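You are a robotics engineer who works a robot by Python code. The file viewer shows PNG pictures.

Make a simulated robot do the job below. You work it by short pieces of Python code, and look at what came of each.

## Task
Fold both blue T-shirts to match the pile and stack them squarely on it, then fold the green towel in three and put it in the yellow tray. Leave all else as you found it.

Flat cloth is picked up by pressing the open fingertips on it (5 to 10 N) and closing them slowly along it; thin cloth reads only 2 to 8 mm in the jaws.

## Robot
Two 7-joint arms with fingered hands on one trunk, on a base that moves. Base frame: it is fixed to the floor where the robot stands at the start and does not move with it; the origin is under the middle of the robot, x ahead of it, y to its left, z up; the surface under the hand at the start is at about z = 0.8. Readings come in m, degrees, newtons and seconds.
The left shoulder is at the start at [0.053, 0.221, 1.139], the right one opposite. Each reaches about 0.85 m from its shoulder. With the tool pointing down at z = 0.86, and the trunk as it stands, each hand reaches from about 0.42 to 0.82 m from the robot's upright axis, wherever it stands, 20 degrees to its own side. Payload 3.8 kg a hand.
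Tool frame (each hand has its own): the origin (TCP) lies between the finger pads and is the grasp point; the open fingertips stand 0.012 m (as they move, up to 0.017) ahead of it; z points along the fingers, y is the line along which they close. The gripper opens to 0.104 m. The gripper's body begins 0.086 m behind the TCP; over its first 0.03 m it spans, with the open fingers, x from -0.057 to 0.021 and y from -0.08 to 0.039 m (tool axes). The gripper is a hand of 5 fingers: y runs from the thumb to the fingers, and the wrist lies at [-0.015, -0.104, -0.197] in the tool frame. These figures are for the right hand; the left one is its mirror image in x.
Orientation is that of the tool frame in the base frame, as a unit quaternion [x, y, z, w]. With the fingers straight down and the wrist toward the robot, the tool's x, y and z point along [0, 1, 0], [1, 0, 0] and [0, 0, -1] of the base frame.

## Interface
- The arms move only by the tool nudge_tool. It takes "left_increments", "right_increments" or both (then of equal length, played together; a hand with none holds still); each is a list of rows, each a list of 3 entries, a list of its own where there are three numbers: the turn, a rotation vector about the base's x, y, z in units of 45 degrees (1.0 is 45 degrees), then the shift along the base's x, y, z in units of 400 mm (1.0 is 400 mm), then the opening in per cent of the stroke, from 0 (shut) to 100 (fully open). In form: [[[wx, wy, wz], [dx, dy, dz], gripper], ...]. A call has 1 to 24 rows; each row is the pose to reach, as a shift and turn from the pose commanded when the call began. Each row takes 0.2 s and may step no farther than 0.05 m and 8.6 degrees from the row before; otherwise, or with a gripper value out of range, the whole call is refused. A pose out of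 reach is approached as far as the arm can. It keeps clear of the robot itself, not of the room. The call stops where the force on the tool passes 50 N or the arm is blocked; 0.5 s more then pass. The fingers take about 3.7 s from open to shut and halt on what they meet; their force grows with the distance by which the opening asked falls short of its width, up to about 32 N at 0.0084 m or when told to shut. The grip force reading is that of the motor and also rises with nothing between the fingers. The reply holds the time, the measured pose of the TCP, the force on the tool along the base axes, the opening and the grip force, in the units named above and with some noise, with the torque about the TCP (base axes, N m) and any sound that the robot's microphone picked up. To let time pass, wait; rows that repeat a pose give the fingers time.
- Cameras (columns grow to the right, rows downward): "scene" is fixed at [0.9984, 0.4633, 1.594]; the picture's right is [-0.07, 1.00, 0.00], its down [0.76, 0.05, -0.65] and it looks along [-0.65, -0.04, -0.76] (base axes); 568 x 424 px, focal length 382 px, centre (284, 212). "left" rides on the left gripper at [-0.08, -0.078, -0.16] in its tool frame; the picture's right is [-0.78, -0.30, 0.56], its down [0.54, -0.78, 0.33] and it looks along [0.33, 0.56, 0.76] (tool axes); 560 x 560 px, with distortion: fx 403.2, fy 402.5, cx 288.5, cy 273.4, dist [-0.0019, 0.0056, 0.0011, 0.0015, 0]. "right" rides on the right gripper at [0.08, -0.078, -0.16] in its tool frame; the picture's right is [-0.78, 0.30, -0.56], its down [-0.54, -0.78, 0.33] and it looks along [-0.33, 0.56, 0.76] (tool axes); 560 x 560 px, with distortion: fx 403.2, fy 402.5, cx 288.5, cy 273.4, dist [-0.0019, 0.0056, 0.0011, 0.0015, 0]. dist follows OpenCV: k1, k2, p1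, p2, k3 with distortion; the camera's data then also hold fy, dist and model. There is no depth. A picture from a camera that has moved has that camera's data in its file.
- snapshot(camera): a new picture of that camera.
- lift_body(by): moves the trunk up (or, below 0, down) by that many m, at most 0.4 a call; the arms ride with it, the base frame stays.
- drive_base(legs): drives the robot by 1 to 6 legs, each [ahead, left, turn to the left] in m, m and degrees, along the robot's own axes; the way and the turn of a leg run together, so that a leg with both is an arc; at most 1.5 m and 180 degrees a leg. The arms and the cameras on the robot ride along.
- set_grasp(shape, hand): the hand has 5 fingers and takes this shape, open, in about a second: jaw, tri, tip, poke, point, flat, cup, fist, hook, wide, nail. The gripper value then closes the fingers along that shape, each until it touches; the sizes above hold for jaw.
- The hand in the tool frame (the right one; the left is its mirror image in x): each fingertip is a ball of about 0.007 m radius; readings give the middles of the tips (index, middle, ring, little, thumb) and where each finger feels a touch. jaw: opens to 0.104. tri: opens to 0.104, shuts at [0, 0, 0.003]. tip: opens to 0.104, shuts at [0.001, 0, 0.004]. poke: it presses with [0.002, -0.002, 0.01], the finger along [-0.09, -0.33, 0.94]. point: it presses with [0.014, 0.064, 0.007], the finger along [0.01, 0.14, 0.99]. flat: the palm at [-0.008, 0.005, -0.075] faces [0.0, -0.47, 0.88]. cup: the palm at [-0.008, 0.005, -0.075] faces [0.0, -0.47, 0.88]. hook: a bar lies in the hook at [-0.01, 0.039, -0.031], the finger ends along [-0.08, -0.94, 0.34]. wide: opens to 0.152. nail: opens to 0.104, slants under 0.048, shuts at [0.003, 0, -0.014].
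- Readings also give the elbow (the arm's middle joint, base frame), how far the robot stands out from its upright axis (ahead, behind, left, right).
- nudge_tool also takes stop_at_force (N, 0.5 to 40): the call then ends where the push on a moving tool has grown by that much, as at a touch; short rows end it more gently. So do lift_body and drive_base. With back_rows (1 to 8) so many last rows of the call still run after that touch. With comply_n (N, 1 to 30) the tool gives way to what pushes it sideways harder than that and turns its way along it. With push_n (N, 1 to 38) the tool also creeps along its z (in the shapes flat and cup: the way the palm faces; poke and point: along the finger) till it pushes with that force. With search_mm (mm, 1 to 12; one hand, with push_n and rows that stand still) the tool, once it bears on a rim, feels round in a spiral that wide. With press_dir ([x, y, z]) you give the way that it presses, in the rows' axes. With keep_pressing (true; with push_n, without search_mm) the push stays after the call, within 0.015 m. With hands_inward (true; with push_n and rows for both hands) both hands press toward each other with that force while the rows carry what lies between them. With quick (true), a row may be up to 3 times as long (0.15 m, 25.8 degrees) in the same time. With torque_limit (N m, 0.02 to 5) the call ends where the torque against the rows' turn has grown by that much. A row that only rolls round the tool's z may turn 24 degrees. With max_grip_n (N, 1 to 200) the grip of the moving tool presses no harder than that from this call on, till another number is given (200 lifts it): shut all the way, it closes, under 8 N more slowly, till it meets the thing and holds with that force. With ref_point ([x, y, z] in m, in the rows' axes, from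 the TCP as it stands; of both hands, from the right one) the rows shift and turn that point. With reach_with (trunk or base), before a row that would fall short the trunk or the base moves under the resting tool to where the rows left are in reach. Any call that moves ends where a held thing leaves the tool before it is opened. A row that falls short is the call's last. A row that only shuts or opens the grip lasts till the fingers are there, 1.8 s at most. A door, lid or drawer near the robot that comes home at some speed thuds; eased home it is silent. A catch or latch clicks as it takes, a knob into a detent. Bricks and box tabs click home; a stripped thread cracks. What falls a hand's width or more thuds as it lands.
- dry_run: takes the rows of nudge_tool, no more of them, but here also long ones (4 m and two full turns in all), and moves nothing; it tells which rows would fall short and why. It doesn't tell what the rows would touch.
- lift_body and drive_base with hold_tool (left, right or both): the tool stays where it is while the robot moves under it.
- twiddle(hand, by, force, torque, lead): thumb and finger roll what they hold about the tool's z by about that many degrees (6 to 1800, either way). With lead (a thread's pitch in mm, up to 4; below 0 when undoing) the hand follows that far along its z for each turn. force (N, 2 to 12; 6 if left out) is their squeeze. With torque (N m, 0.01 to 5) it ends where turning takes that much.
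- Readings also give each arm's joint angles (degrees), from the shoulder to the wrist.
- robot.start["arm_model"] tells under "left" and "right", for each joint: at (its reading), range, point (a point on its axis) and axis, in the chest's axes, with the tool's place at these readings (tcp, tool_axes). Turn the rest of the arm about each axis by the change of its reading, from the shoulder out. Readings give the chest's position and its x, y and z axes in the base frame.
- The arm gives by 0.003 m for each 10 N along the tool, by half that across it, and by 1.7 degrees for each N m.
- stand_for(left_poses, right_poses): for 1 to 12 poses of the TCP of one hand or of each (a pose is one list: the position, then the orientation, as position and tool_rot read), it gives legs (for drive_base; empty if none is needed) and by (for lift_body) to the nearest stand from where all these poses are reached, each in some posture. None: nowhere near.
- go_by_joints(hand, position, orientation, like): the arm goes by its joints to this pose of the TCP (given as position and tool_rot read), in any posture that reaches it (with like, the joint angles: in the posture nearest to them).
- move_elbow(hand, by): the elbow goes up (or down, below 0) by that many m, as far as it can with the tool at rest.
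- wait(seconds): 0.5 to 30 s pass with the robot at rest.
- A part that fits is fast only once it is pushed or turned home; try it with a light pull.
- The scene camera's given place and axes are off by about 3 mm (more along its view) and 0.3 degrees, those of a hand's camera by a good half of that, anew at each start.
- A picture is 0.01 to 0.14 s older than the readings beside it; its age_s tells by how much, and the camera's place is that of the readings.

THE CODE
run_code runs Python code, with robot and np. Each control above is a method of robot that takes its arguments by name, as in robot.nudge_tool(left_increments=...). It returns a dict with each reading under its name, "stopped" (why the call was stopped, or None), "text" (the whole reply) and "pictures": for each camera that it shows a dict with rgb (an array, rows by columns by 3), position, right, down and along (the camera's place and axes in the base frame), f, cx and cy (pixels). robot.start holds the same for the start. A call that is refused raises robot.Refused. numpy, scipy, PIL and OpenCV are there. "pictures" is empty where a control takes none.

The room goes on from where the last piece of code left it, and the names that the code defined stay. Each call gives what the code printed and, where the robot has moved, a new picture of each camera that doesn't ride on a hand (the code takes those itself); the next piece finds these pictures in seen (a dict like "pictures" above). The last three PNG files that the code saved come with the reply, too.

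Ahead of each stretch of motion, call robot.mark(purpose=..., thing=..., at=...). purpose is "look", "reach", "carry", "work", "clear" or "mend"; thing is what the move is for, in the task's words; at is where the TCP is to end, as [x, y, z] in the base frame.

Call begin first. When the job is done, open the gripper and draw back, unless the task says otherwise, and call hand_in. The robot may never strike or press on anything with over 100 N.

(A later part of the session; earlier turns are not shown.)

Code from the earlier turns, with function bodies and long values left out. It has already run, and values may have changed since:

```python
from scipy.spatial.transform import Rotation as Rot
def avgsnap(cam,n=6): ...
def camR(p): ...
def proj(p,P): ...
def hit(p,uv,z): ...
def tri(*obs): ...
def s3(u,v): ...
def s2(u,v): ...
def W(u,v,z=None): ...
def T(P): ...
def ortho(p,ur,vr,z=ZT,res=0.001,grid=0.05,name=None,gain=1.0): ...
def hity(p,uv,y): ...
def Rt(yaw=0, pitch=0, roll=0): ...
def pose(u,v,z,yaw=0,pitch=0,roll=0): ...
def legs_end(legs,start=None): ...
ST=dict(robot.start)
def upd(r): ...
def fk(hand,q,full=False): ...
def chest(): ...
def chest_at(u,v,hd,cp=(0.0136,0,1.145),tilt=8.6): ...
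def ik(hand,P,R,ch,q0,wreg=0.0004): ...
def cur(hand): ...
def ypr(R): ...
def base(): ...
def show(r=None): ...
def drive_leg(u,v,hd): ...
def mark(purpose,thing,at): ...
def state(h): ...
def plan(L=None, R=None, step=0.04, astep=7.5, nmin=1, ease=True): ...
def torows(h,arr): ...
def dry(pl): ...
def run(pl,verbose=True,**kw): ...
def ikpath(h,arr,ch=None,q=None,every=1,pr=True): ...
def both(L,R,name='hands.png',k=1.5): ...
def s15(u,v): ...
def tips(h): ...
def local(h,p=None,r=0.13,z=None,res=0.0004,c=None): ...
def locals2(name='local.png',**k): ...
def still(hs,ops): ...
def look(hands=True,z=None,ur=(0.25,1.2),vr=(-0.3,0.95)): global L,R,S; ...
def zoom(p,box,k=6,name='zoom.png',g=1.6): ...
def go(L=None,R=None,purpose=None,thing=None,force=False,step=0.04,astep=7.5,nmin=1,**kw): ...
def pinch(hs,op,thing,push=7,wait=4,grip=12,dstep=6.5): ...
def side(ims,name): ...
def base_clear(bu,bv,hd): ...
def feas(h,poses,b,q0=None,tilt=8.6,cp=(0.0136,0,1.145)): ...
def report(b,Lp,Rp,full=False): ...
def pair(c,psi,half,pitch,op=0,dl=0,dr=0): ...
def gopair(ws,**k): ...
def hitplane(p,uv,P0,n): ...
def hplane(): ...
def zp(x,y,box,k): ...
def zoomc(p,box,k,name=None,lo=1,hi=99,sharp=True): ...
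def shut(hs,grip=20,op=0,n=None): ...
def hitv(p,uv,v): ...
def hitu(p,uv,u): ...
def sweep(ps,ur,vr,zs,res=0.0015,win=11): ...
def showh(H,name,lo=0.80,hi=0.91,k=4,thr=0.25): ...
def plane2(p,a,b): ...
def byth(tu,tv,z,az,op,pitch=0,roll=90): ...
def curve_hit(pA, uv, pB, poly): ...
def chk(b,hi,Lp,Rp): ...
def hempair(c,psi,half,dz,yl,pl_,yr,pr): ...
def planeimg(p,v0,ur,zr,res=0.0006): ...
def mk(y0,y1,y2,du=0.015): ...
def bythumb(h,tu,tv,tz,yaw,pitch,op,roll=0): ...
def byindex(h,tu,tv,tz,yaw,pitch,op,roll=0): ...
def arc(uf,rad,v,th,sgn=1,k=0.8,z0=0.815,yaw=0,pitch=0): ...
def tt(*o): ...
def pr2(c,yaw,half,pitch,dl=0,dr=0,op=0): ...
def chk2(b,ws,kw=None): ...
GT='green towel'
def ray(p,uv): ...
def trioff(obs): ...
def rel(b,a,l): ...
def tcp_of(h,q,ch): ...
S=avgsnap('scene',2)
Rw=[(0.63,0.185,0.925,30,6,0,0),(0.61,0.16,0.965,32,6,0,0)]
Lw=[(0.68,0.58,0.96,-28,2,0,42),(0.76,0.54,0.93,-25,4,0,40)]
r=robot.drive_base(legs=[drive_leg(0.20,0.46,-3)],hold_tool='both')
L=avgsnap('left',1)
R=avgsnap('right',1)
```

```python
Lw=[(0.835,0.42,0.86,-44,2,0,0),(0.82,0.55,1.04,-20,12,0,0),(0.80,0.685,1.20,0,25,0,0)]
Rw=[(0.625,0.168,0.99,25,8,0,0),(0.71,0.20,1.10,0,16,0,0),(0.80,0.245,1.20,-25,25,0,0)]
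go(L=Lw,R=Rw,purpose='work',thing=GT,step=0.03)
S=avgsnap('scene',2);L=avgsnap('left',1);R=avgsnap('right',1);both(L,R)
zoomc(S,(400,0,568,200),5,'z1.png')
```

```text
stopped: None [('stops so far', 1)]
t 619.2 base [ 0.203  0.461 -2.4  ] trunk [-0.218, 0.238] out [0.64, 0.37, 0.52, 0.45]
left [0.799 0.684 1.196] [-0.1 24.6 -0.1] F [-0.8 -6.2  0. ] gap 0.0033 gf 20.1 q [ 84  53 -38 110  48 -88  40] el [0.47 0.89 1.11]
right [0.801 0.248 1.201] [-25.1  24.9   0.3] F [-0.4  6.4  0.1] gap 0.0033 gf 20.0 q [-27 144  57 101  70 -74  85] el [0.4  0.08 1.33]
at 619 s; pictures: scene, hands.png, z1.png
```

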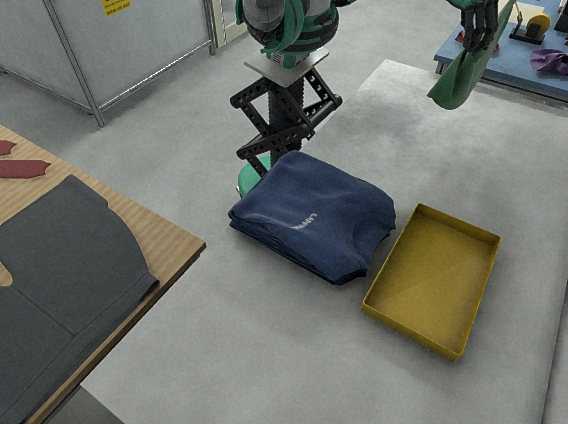

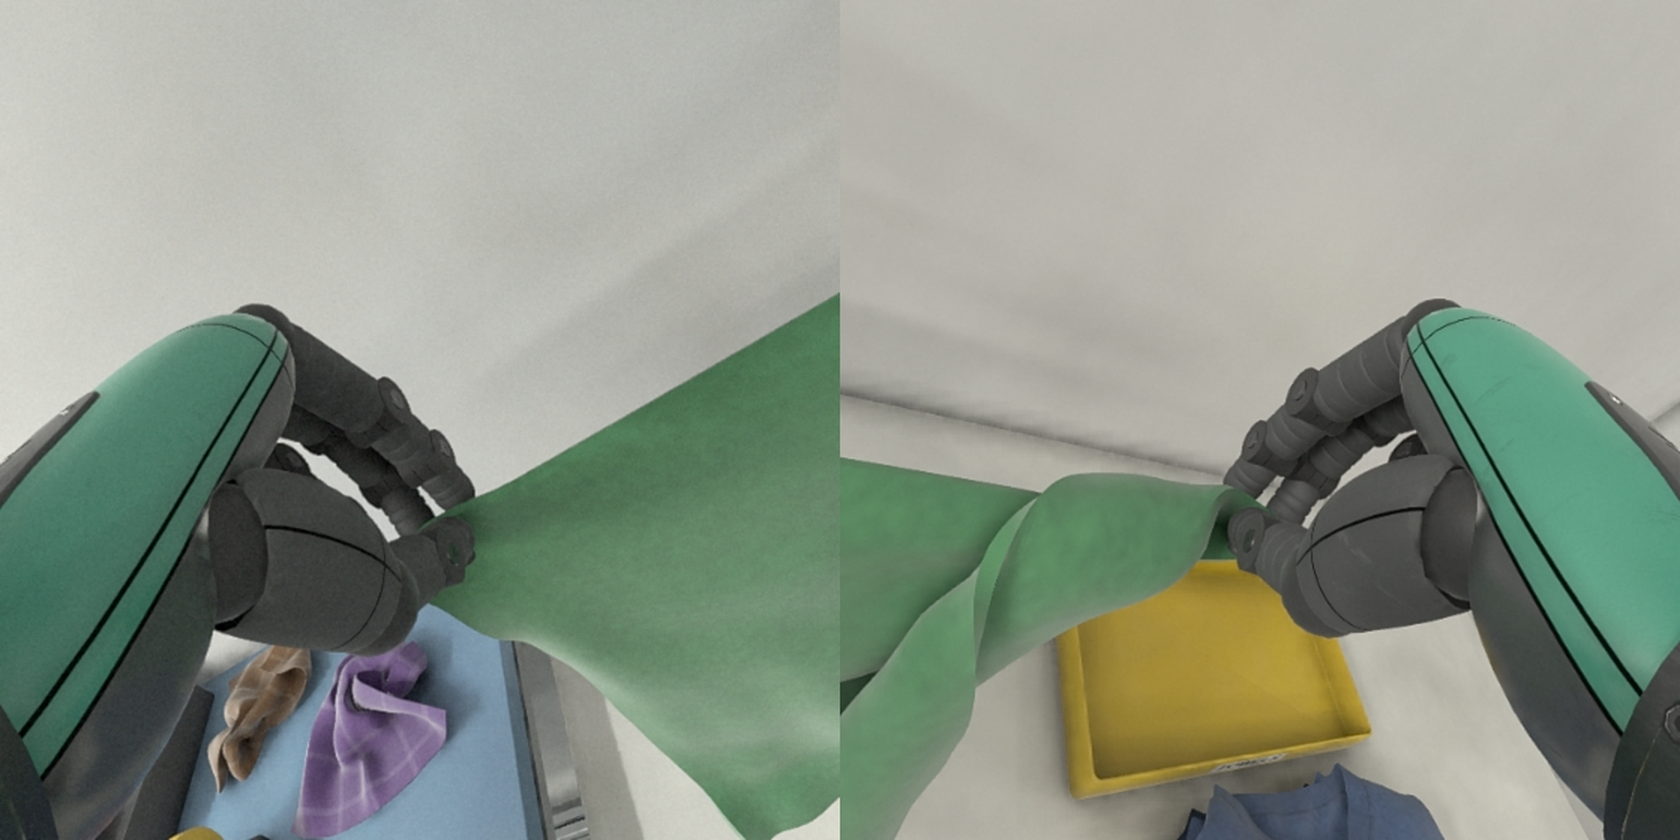

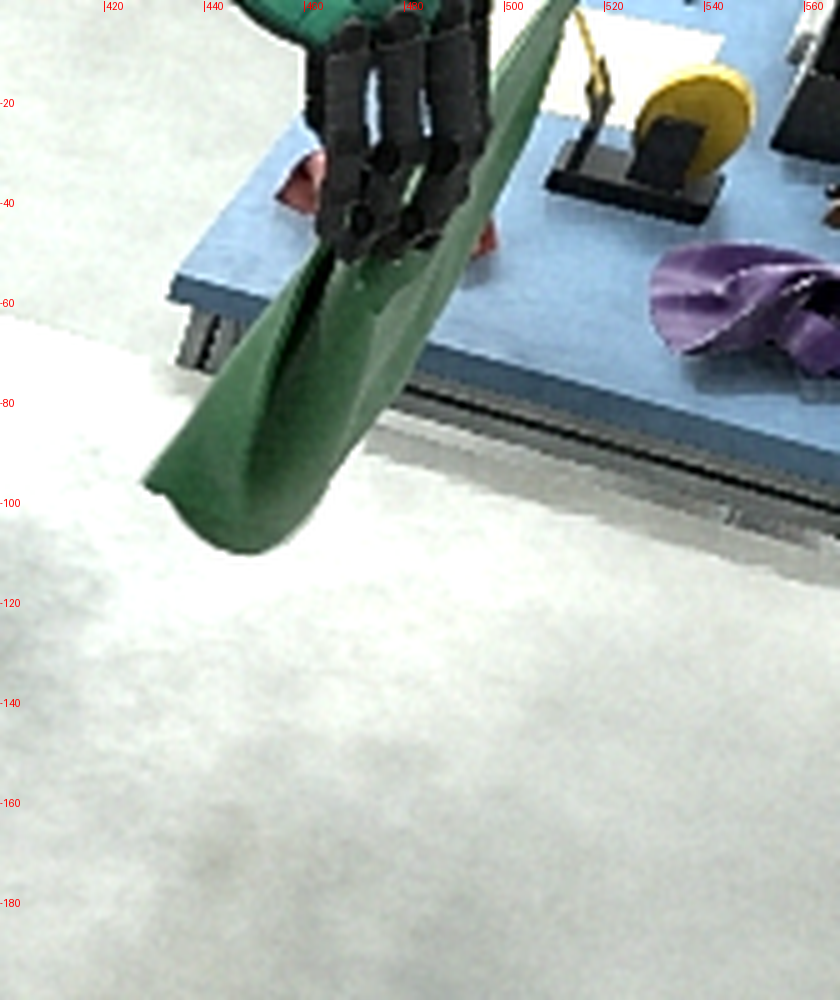

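```python
Lw=[(0.79,0.678,1.195,0,24,0,0),(0.75,0.68,1.19,0,20,0,0),(0.72,0.685,1.19,0,18,0,0)]
Rw=[(0.79,0.256,1.195,-12,22,0,0),(0.75,0.26,1.19,40,15,0,0),(0.72,0.262,1.19,88,10,0,0)]
pl=plan(L=Lw,R=Rw); print(dry(pl)); _=ikpath('right',pl['right'],every=2)
```

```text
[('every row is in reach', '')]
right [  0.8    0.25   1.2  -21.59  24.06   0.2 ] err 0.000 0.0 [-27 142  57 103  70 -72  82] [0.4  0.07 1.33]
right [ 0.79  0.26  1.19 -7.55 21.24  0.  ] err 0.000 0.0 [-28 134  59 106  74 -62  68] [0.38 0.04 1.31]
right [ 0.78  0.26  1.19  6.54 19.11  0.  ] err 0.000 0.0 [-29 127  62 106  83 -55  49] [0.37 0.01 1.29]
right [ 0.76  0.26  1.19 20.68 17.28  0.  ] err 0.000 0.0 [-33 123  66 103  97 -51  26] [ 0.36 -0.    1.27]
right [ 0.75  0.26  1.19 34.84 15.6   0.  ] err 0.000 0.0 [-39 121  72  99 112 -53   2] [ 0.37 -0.01  1.25]
right [ 0.74  0.26  1.19 49.   13.96  0.  ] err 0.000 0.0 [-45 122  78  92 125 -60 -18] [ 0.38 -0.    1.24]
right [ 0.73  0.26  1.19 63.17 12.42  0.  ] err 0.000 0.0 [-50 125  82  84 134 -69 -35] [0.4  0.01 1.24]
right [ 0.73  0.26  1.19 77.35 10.99  0.  ] err 0.000 0.0 [-53 130  86  75 141 -80 -49] [0.42 0.02 1.24]
right [ 0.72  0.26  1.19 88.   10.    0.  ] err 0.000 0.0 [-55 134  87  69 144 -89 -58] [0.44 0.04 1.24]
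at 622 s; pictures: scene
```

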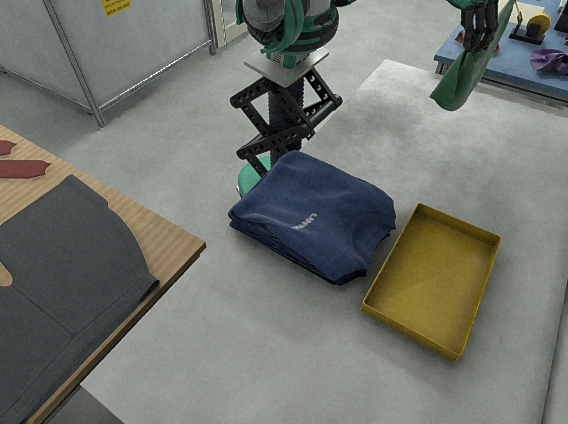

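```python
go(L=Lw,R=Rw,purpose='mend',thing=GT)
S=avgsnap('scene',2);L=avgsnap('left',1);R=avgsnap('right',1);both(L,R)
zoomc(S,(350,0,540,200),5,'z1.png')
```

```text
stopped: None [('stops so far', 1)]
t 626.1 base [ 0.203  0.461 -2.4  ] trunk [-0.218, 0.238] out [0.59, 0.37, 0.54, 0.48]
left [0.721 0.686 1.19 ] [ 0.3 18.1  0.2] F [-0.6 -1.7  0.4] gap 0.0031 gf 20.0 q [ 84  59 -34 121  59 -98  45] el [0.44 0.91 1.12]
right [0.72  0.259 1.189] [87.9 10.1 -0.3] F [-0.2  1.8 -0.3] gap 0.0033 gf 20.1 q [-52 134  83  69 146 -88 -60] el [0.43 0.04 1.24]
at 626 s; pictures: scene, hands.png, z1.png
```

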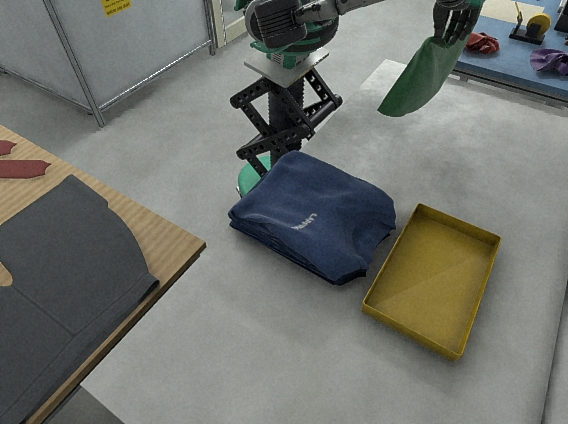

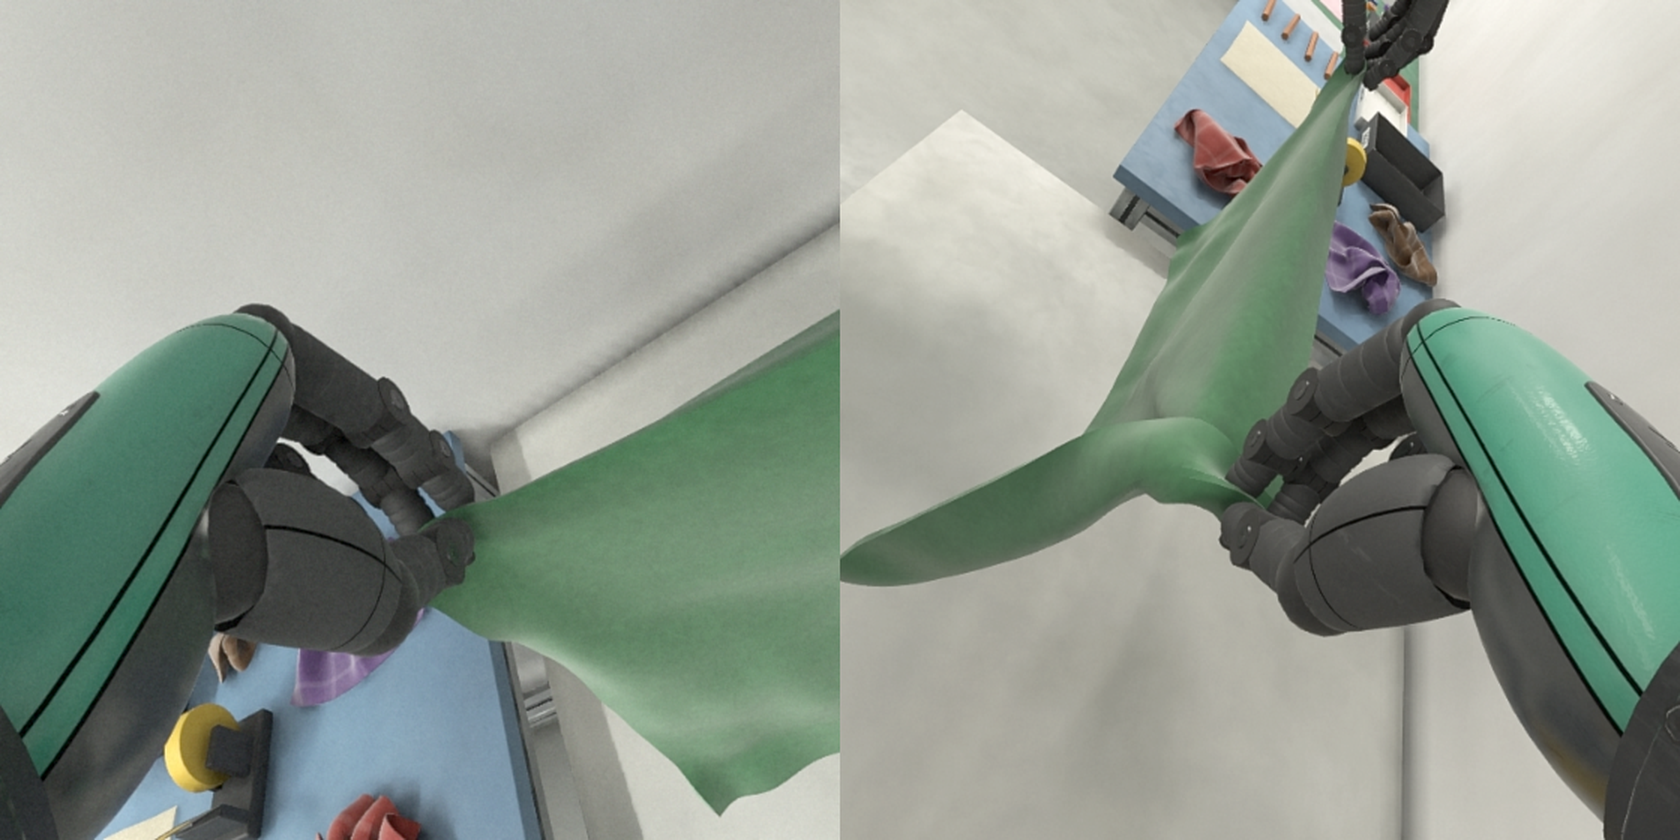

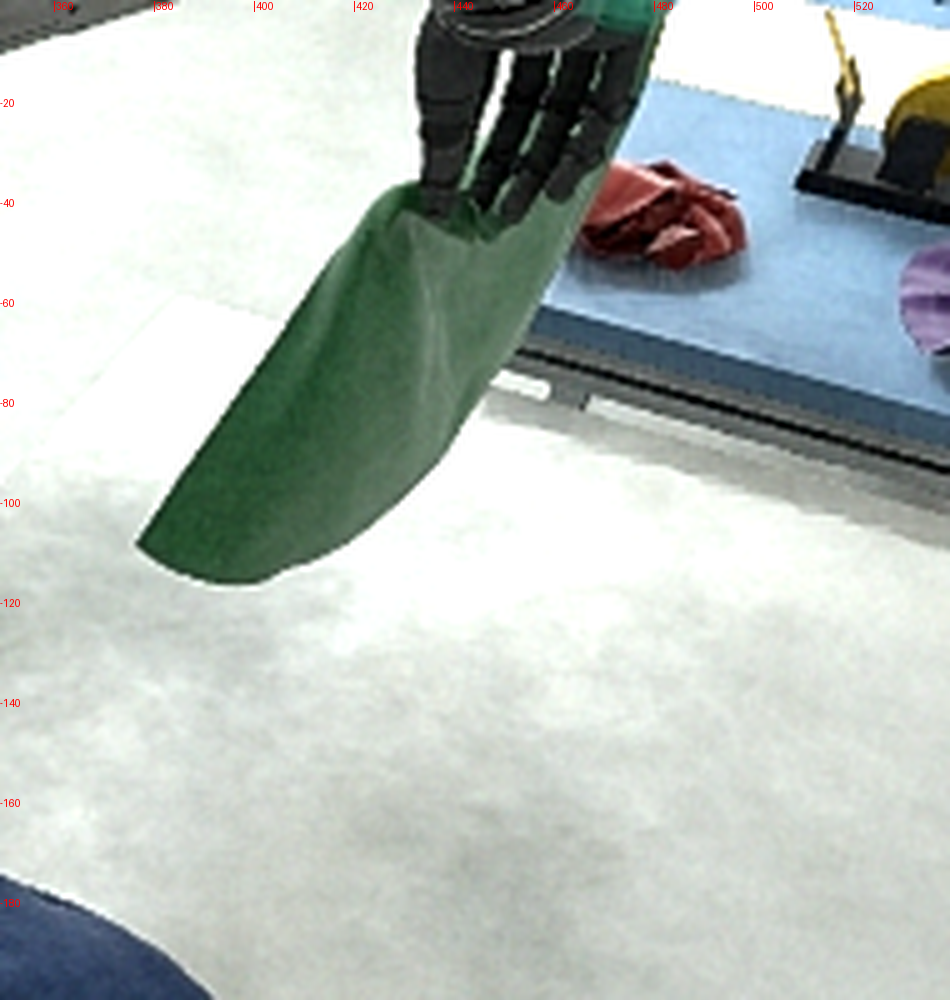

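```python
for b in [(0.18,0.46,20),(0.14,0.46,22),(0.20,0.44,25)]:
    chk(b,0,[(0.57,0.69,1.15,0,10,0),(0.68,0.69,1.0,0,5,0),(0.86,0.69,0.825,0,10,0)],[(0.57,0.265,1.15,88,5,0),(0.68,0.265,1.0,88,0,0),(0.86,0.265,0.825,85,0,0)])
```

```text
(0.18, 0.46, 20) (0.118, 0.073)
    l [ 0.57  0.69  1.15  0.   10.    0.  ] e0 m13 [  88   41  -42  126   66 -102   49] [0.31 0.93 1.12]
    l [0.68 0.69 1.   0.   5.   0.  ] e0 m31 [ 76  35 -57 109  49 -84  42] [0.33 0.91 1.06]
    l [ 0.86  0.69  0.82  0.   10.    0.  ] e0 m30 [ 73   7 -67  51  39 -45  27] [0.4  0.79 1.02]
    r [ 0.57  0.26  1.15 88.    5.    0.  ] e0 m20 [-45  79  96 120 135 -95 -33] [ 0.38 -0.01  1.13]
    r [ 0.68  0.26  1.   88.    0.    0.  ] e0 m6 [-60  85  79 110 121 -78 -53] [ 0.41 -0.    1.14]
    r [ 0.86  0.26  0.82 85.    0.    0.  ] e22 m3 [-63 125  35  63 161 -53 -92] [0.55 0.12 1.17]
(0.14, 0.46, 22) (0.152, 0.11)
    l [ 0.57  0.69  1.15  0.   10.    0.  ] e0 m16 [ 89  34 -46 117  61 -99  44] [0.29 0.92 1.12]
    l [0.68 0.69 1.   0.   5.   0.  ] e0 m35 [ 79  26 -59  97  48 -80  37] [0.31 0.88 1.06]
    l [ 0.86  0.69  0.82  0.   10.    0.  ] e10 m-9 [ 81 -15 -51  11  41 -33   4] [0.39 0.69 1.07]
    r [ 0.57  0.26  1.15 88.    5.    0.  ] e0 m20 [-46  81  94 114 132 -95 -36] [ 0.37 -0.    1.13]
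    r [ 0.68  0.26  1.   88.    0.    0.  ] e0 m5 [-61  89  79 102 122 -78 -56] [0.4  0.01 1.14]
    r [ 0.86  0.26  0.82 85.    0.    0.  ] e44 m3 [-63 126  34  59 161 -52 -92] [0.53 0.13 1.17]
(0.2, 0.44, 25) (0.125, 0.046)
    l [ 0.57  0.69  1.15  0.   10.    0.  ] e0 m15 [  87   40  -41  126   68 -100   46] [0.3  0.92 1.12]
    l [0.68 0.69 1.   0.   5.   0.  ] e0 m33 [ 76  33 -57 109  50 -82  39] [0.32 0.89 1.06]
    l [ 0.86  0.69  0.82  0.   10.    0.  ] e0 m27 [ 73   4 -67  50  41 -44  24] [0.4  0.77 1.02]
    r [ 0.57  0.26  1.15 88.    5.    0.  ] e0 m17 [-44  72 101 127 136 -97 -26] [ 0.41 -0.02  1.11]
    r [ 0.68  0.26  1.   88.    0.    0.  ] e0 m8 [-58  75  81 119 118 -79 -48] [ 0.43 -0.02  1.12]
    r [ 0.86  0.26  0.82 85.    0.    0.  ] e0 m3 [-63 115  40  68 154 -54 -89] [0.58 0.09 1.16]
at 626 s; pictures: none, as the robot has not moved
```

```python
def nullwalk(h,tgt,q,ch,n=60,stepdeg=6,sgn=1,pr=4):
    P=W(*tgt[:3]);Rm=Rt(*tgt[3:6]); q=np.array(q,float); last=None
    rg=np.array([j['range'] for j in robot.start['arm_model'][h]['joints']]) if 'joints' in robot.start['arm_model'][h] else None
    for i in range(n):
        J=np.zeros((6,7)); p0_,R0_=fk(h,q)[:2]
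        for k in range(7):
            dq=q.copy();dq[k]+=0.01; p1,R1=fk(h,dq)[:2]
            J[:3,k]=(p1-p0_)/0.01; J[3:,k]=Rot.from_matrix(R1@R0_.T).as_rotvec()/0.01
        nvec=np.linalg.svd(J)[2][-1]
        if last is None: nvec=nvec*np.sign(nvec[1])*sgn
        elif nvec@last<0: nvec=-nvec
        last=nvec
        res=ik(h,P,Rm,ch,q+nvec*stepdeg); q=res[0]
        if i%pr==0: print(q.round(),round(res[1],4),T(res[3]).round(2))
ch=chest()
nullwalk('right',state('right'),ST['right_joint angles'],ch,n=56,sgn=-1)
```

```text
[-55. 134.  87.  69. 143. -89. -58.] 0.0 [0.44 0.04 1.24]
[-63. 134. 101.  69. 136. -92. -54.] 0.0 [0.45 0.04 1.21]
[-63. 134. 101.  69. 136. -92. -54.] 0.0 [0.45 0.04 1.21]
[-63. 134. 101.  69. 136. -92. -54.] 0.0 [0.45 0.04 1.21]
[-63. 134. 101.  69. 136. -92. -54.] 0.0 [0.45 0.04 1.21]
[-63. 134. 101.  69. 136. -92. -54.] 0.0 [0.45 0.04 1.21]
[-63. 134. 101.  69. 136. -92. -54.] 0.0 [0.45 0.04 1.21]
[-63. 134. 101.  69. 136. -92. -54.] 0.0 [0.45 0.04 1.21]
[-63. 134. 101.  69. 136. -92. -54.] 0.0 [0.45 0.04 1.21]
[-63. 134. 101.  69. 136. -92. -54.] 0.0 [0.45 0.04 1.21]
[-63. 134. 101.  69. 136. -92. -54.] 0.0 [0.45 0.04 1.21]
[-63. 134. 101.  69. 136. -92. -54.] 0.0 [0.45 0.04 1.21]
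[-63. 134. 101.  69. 136. -92. -54.] 0.0 [0.45 0.04 1.21]
[-63. 134. 101.  69. 136. -92. -54.] 0.0 [0.45 0.04 1.21]
at 626 s; pictures: none, as the robot has not moved
```

```python
for b,tgt,qs in [((0.2,0.44,25),(0.57,0.265,1.15,88,5,0),[-44,72,101,127,136,-97,-26]),((0.2,0.44,25),(0.68,0.265,1.0,88,0,0),[-58,75,81,119,118,-79,-48]),((0.2,0.44,25),(0.75,0.265,0.92,88,0,0),[-60,85,65,100,120,-65,-60])]:
    print(b,tgt); nullwalk('right',tgt,qs,chest_at(*b),n=44,sgn=-1,pr=4)
```

```text
(0.2, 0.44, 25) (0.57, 0.265, 1.15, 88, 5, 0)
[-49.  72. 104. 127. 137. -96. -27.] 0.0 [ 0.41 -0.02  1.11]
[-63.  70. 116. 127. 139. -93. -30.] 0.0 [ 0.39 -0.03  1.13]
[-63.  70. 116. 127. 139. -93. -30.] 0.0 [ 0.39 -0.03  1.13]
[-63.  70. 116. 127. 139. -93. -30.] 0.0 [ 0.39 -0.03  1.13]
[-63.  70. 116. 127. 139. -93. -30.] 0.0 [ 0.39 -0.03  1.13]
[-63.  70. 116. 127. 139. -93. -30.] 0.0 [ 0.39 -0.03  1.13]
[-63.  70. 116. 127. 139. -93. -30.] 0.0 [ 0.39 -0.03  1.13]
[-63.  70. 116. 127. 139. -93. -30.] 0.0 [ 0.39 -0.03  1.13]
[-63.  70. 116. 127. 139. -93. -30.] 0.0 [ 0.39 -0.03  1.13]
[-63.  70. 116. 127. 139. -93. -30.] 0.0 [ 0.39 -0.03  1.13]
[-63.  70. 116. 127. 139. -93. -30.] 0.0 [ 0.39 -0.03  1.13]
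(0.2, 0.44, 25) (0.68, 0.265, 1.0, 88, 0, 0)
[-54.  75.  77. 119. 118. -80. -47.] 0.0 [ 0.43 -0.02  1.11]
[-36.  73.  62. 119. 114. -84. -45.] 0.0 [ 0.43 -0.01  1.09]
[-18.  69.  49. 119. 109. -90. -43.] 0.0 [ 0.44 -0.    1.06]
[ -1.  62.  38. 119. 103. -99. -40.] 0.0 [0.46 0.02 1.01]
[  13.   50.   33.  119.   95. -111.  -38.] 0.0 [0.47 0.06 0.97]
[  14.   50.   33.  119.   94. -112.  -38.] 0.0 [0.48 0.07 0.97]
[  14.   50.   33.  119.   94. -112.  -38.] 0.0 [0.48 0.07 0.97]
[  14.   50.   33.  119.   94. -112.  -38.] 0.0 [0.48 0.07 0.97]
[  14.   50.   33.  119.   94. -112.  -38.] 0.0 [0.48 0.07 0.97]
[  14.   50.   33.  119.   94. -112.  -38.] 0.0 [0.48 0.07 0.97]
[  14.   50.   33.  119.   94. -112.  -38.] 0.0 [0.48 0.07 0.97]
(0.2, 0.44, 25) (0.75, 0.265, 0.92, 88, 0, 0)
[-55.  86.  62. 103. 119. -68. -61.] 0.0 [0.47 0.   1.13]
[-38.  84.  45. 103. 117. -69. -60.] 0.0 [0.47 0.   1.12]
[-20.  82.  30. 103. 114. -72. -58.] 0.0 [0.47 0.   1.1 ]
[ -3.  74.  20. 103. 107. -79. -56.] 0.0 [0.47 0.01 1.06]
[  8.  61.  18. 103.  96. -91. -53.] 0.0 [0.48 0.04 1.01]
[  17.   48.   21.  103.   84. -104.  -53.] 0.0 [0.48 0.08 0.96]
[  22.   39.   24.  103.   76. -112.  -55.] 0.0 [0.49 0.12 0.93]
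[  22.   39.   24.  103.   76. -112.  -55.] 0.0 [0.49 0.12 0.93]
[  22.   39.   24.  103.   76. -112.  -55.] 0.0 [0.49 0.12 0.93]
[  22.   39.   24.  103.   76. -112.  -55.] 0.0 [0.49 0.12 0.93]
[  22.   39.   24.  103.   76. -112.  -55.] 0.0 [0.49 0.12 0.93]
at 626 s; pictures: none, as the robot has not moved
```

```python
mark('work',GT,(0.72,0.26,1.19))
r=robot.drive_base(legs=[drive_leg(0.20,0.44,25)],hold_tool='both'); upd(r); show(r)
Lw=[(0.64,0.688,1.18,0,14,0,0),(0.585,0.69,1.145,0,10,0,0)]
Rw=[(0.64,0.263,1.18,88,7,0,0),(0.585,0.265,1.145,88,5,0,0)]
go(L=Lw,R=Rw,purpose='work',thing=GT,step=0.018)
S=avgsnap('scene',2);L=avgsnap('left',1);R=avgsnap('right',1);both(L,R)
zoomc(S,(280,0,470,200),5,'z1.png')
```

```text
stopped: None [('stops so far', 1)]
t 631.0 base [ 0.198  0.438 24.7  ] trunk [-0.219, 0.238] out [0.62, 0.34, 0.39, 0.57]
left [0.722 0.686 1.19 ] [ 0.1 18.   0.2] F [-0.5 -1.9  0.4] gap 0.0031 gf 19.8 q [ 93  23 -48  97  52 -87  34] el [0.37 0.86 1.14]
right [0.721 0.258 1.189] [87.7 10.2 -0.2] F [-0.1  1.9 -0.3] gap 0.0033 gf 20.2 q [-35  92  81  93 132 -95 -42] el [0.49 0.01 1.17]
stopped: None [('stops so far', 1)]
t 633.6 base [ 0.198  0.438 24.7  ] trunk [-0.219, 0.238] out [0.5, 0.34, 0.46, 0.57]
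left [0.584 0.69  1.145] [-0.   9.9  0.1] F [-0.6 -1.6  0.5] gap 0.0031 gf 19.9 q [  85   37  -40  124   64 -101   43] el [0.31 0.91 1.1 ]
right [0.584 0.265 1.146] [88.   5.  -0.1] F [-0.1  1.3  0. ] gap 0.0033 gf 19.8 q [-28  73  84 125 132 -98 -25] el [ 0.43 -0.02  1.09]
at 634 s; pictures: scene, hands.png, z1.png
```

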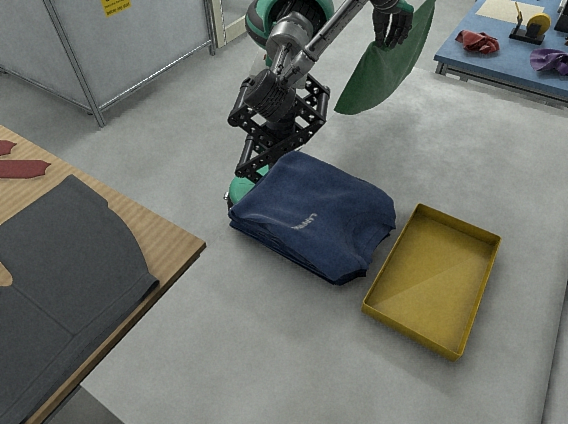

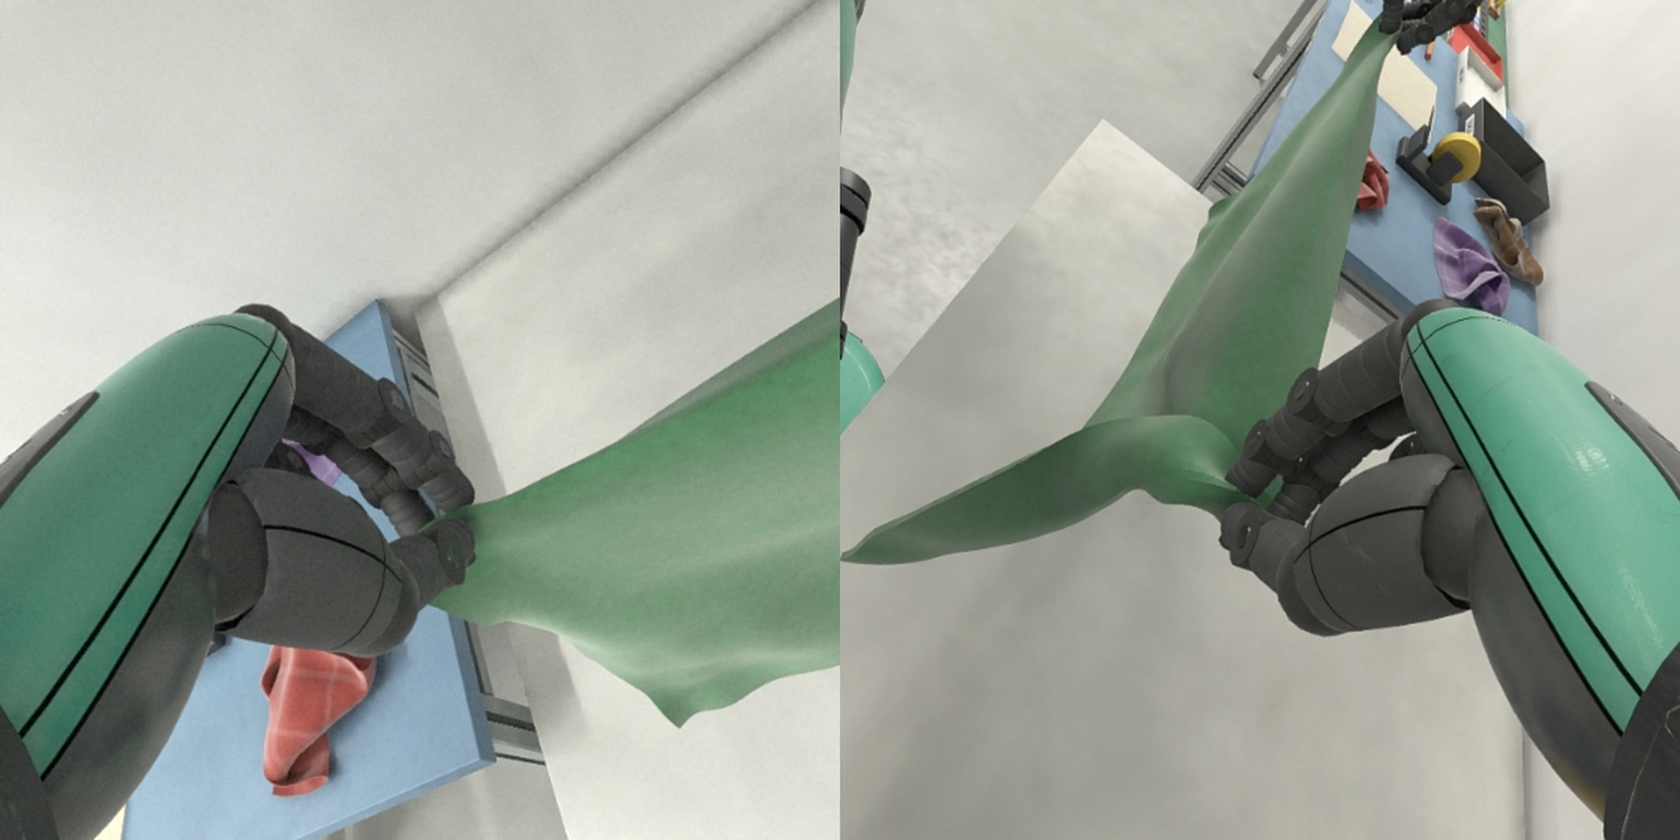

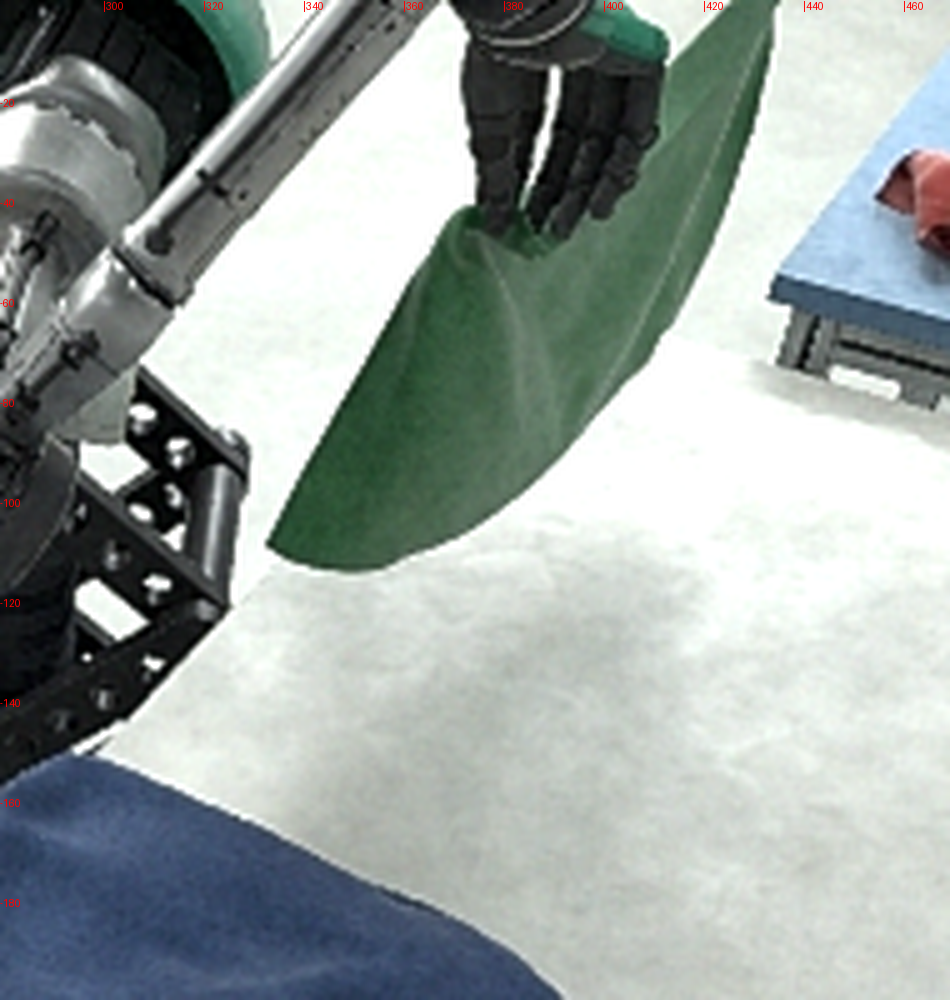

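```python
Lw=[(0.572,0.691,1.10,0,9,0,0),(0.60,0.691,1.06,0,8,0,0),(0.69,0.691,0.985,0,5,0,0)]
Rw=[(0.572,0.265,1.10,88,4,0,0),(0.60,0.265,1.06,88,2,0,0),(0.69,0.265,0.985,88,0,0,0)]
go(L=Lw,R=Rw,purpose='work',thing=GT,step=0.018)
S=avgsnap('scene',2);L=avgsnap('left',1);R=avgsnap('right',1);both(L,R)
zoomc(S,(300,20,490,200),5,'z1.png')
pl=plan(L=[(0.79,0.691,0.895,0,3,0,0),(0.865,0.691,0.828,0,0,0,0)],R=[(0.79,0.265,0.895,88,0,0,0),(0.865,0.265,0.828,88,0,0,0)]);print(dry(pl)); _=ikpath('right',pl['right']); _=ikpath('left',pl['left'])
```

```text
stopped: None [('stops so far', 1)]
t 638.3 base [ 0.198  0.438 24.7  ] trunk [-0.219, 0.238] out [0.6, 0.34, 0.43, 0.57]
left [0.691 0.691 0.985] [-0.1  4.9  0.1] F [-0.6 -2.   0.7] gap 0.0024 gf 19.4 q [ 72  31 -55 107  47 -82  36] el [0.32 0.88 1.04]
right [0.69  0.265 0.985] [88.  -0.   0.2] F [-0.1  1.9  0.1] gap 0.0033 gf 20.1 q [-40  75  62 117 114 -80 -48] el [ 0.44 -0.01  1.1 ]
[('every row is in reach', '')]
right [ 0.7   0.27  0.97 88.    0.    0.16] err 0.000 0.0 [-41  78  60 114 115 -78 -50] [ 0.44 -0.01  1.1 ]
right [ 0.73  0.27  0.95 88.    0.    0.08] err 0.000 0.0 [-43  83  55 107 117 -72 -56] [ 0.46 -0.01  1.12]
right [ 0.76  0.27  0.92 88.    0.    0.02] err 0.000 0.0 [-46  89  52 100 121 -67 -62] [0.49 0.   1.14]
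right [ 0.79  0.26  0.89 88.    0.    0.  ] err 0.000 0.0 [-52  96  50  91 128 -62 -69] [0.51 0.02 1.15]
right [ 0.82  0.26  0.87 88.    0.    0.  ] err 0.000 0.0 [-59 103  50  82 136 -59 -77] [0.54 0.04 1.16]
right [ 0.85  0.26  0.84 88.    0.    0.  ] err 0.000 0.0 [-63 112  45  71 148 -57 -87] [0.57 0.08 1.16]
right [ 0.86  0.26  0.83 88.    0.    0.  ] err 0.000 0.0 [-63 119  37  64 160 -57 -94] [0.59 0.1  1.17]
left [ 0.71  0.69  0.97 -0.08  4.76  0.08] err 0.000 0.0 [ 72  29 -56 103  46 -80  35] [0.33 0.87 1.04]
left [ 0.73  0.69  0.95 -0.04  4.31  0.04] err 0.000 0.0 [ 72  25 -58  96  44 -76  33] [0.34 0.86 1.03]
left [ 0.76  0.69  0.92 -0.01  3.68  0.01] err 0.000 0.0 [ 72  21 -60  86  43 -71  30] [0.36 0.84 1.03]
left [0.79 0.69 0.89 0.   2.94 0.  ] err 0.000 0.0 [ 73  16 -61  76  42 -66  27] [0.37 0.82 1.03]
left [0.82 0.69 0.87 0.   1.96 0.  ] err 0.000 0.0 [ 74   9 -62  62  43 -61  23] [0.39 0.79 1.03]
left [0.85 0.69 0.84 0.   0.7  0.  ] err 0.000 0.0 [ 76   0 -62  43  45 -55  15] [0.42 0.75 1.04]
left [ 0.86  0.69  0.83  0.   -0.    0.  ] err 0.000 0.0 [ 80  -8 -60  27  48 -50   8] [0.43 0.72 1.06]
at 639 s; pictures: scene, hands.png, z1.png
```

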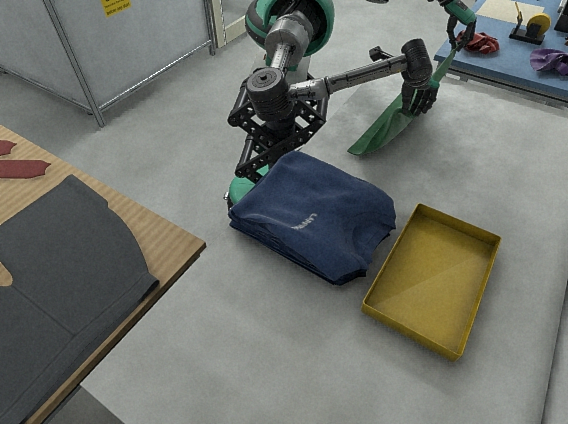

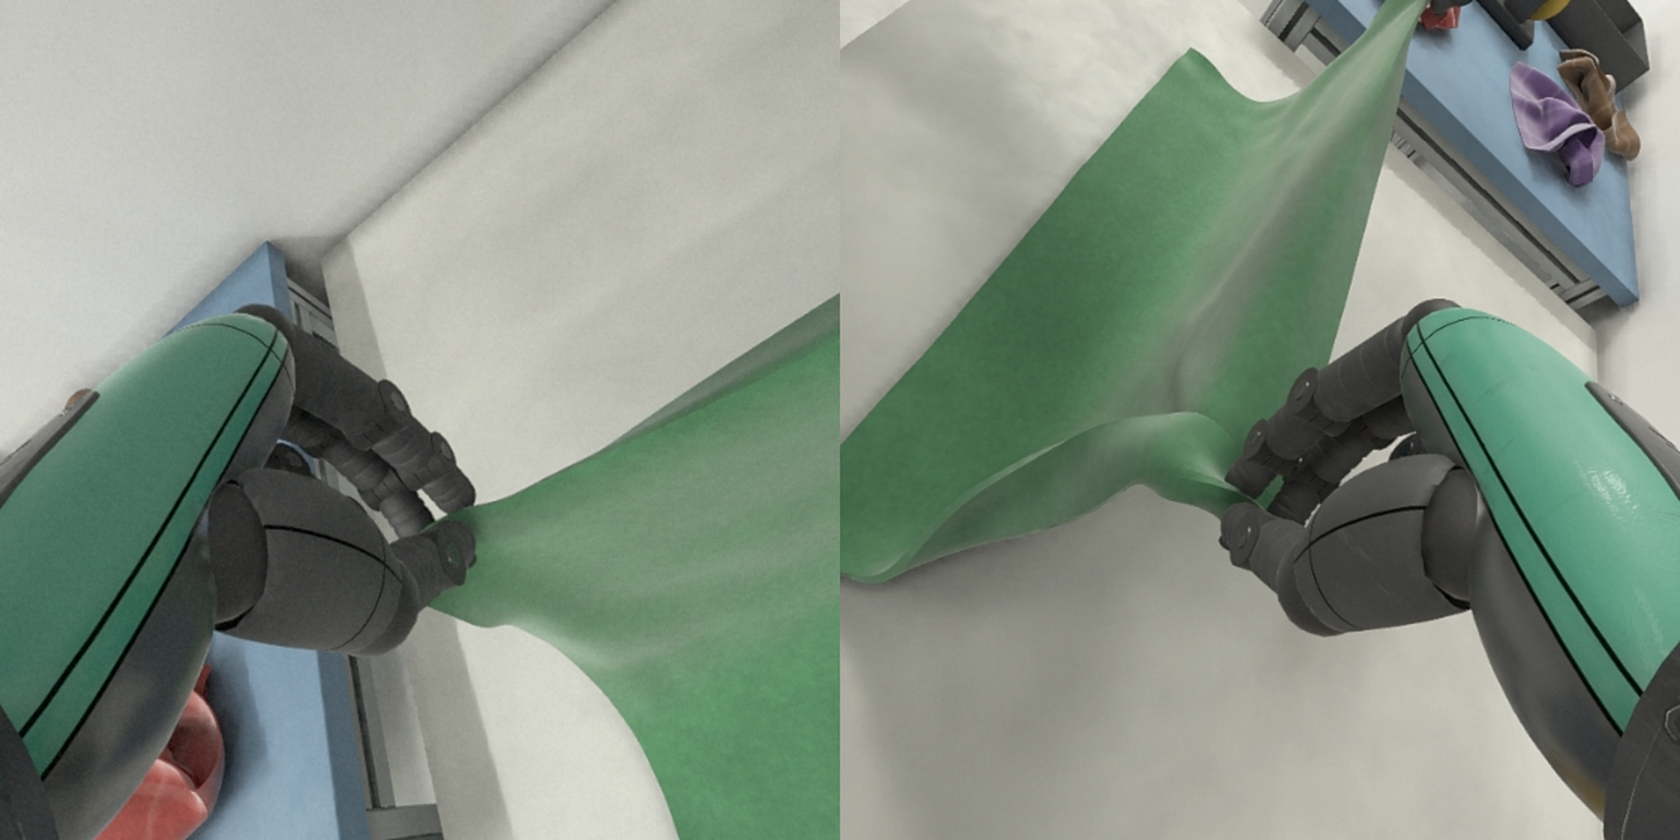

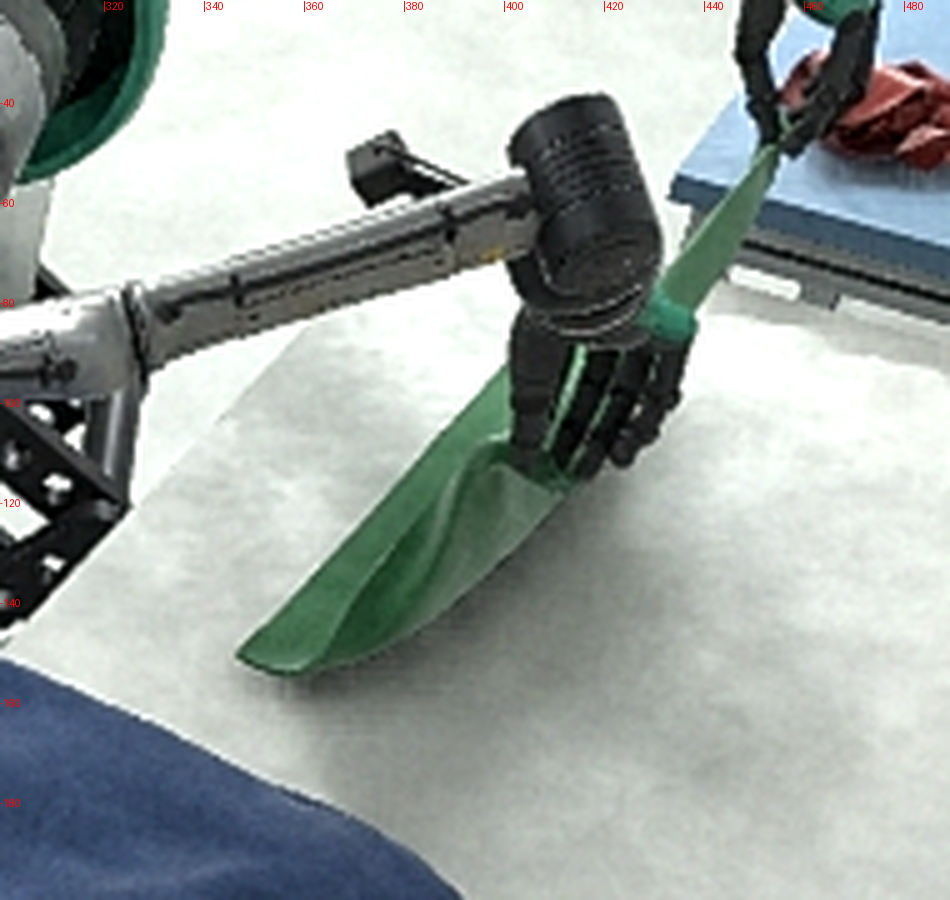

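```python
r=robot.move_elbow(hand='right',by=-0.085); upd(r); show(r)
Lw=[(0.775,0.691,0.905,0,5,0,0),(0.85,0.691,0.83,0,6,0,0)]
Rw=[(0.775,0.265,0.905,88,0,0,0),(0.85,0.265,0.83,88,0,0,0)]
go(L=Lw,R=Rw,purpose='work',thing=GT,step=0.018)
look(ur=(0.45,1.0),vr=(0.1,0.85))
zoomc(S,(330,50,520,210),5,'z1.png')
```

```text
stopped: None [('stops so far', 1)]
t 640.2 base [ 0.198  0.438 24.7  ] trunk [-0.219, 0.238] out [0.6, 0.34, 0.42, 0.56]
left [0.69  0.691 0.986] [-0.1  5.1  0.1] F [-0.5 -1.8  0.7] gap 0.002 gf 20.6 q [ 72  31 -55 107  47 -82  36] el [0.32 0.88 1.04]
right [0.69  0.265 0.985] [87.9 -0.   0.2] F [-0.2  1.5 -0.2] gap 0.0033 gf 20.4 q [ -2  62  35 117 102 -96 -43] el [0.46 0.02 1.02]
stopped: None [('stops so far', 1)]
t 643.7 base [ 0.198  0.438 24.7  ] trunk [-0.219, 0.238] out [0.75, 0.34, 0.32, 0.58]
left [0.85  0.691 0.83 ] [ 0.   6.  -0.2] F [-0.8 -1.3  1.2] gap 0.002 gf 19.7 q [ 72   4 -62  52  41 -50  20] el [0.4  0.77 1.02]
right [0.849 0.265 0.83 ] [87.9 -0.2  0.1] F [-0.4  0.9 -0.1] gap 0.0033 gf 20.7 q [ 38  55 -14  70  89 -85 -71] el [0.54 0.09 1.  ]
at 644 s; pictures: scene, map.png, hands.png, z1.png
```

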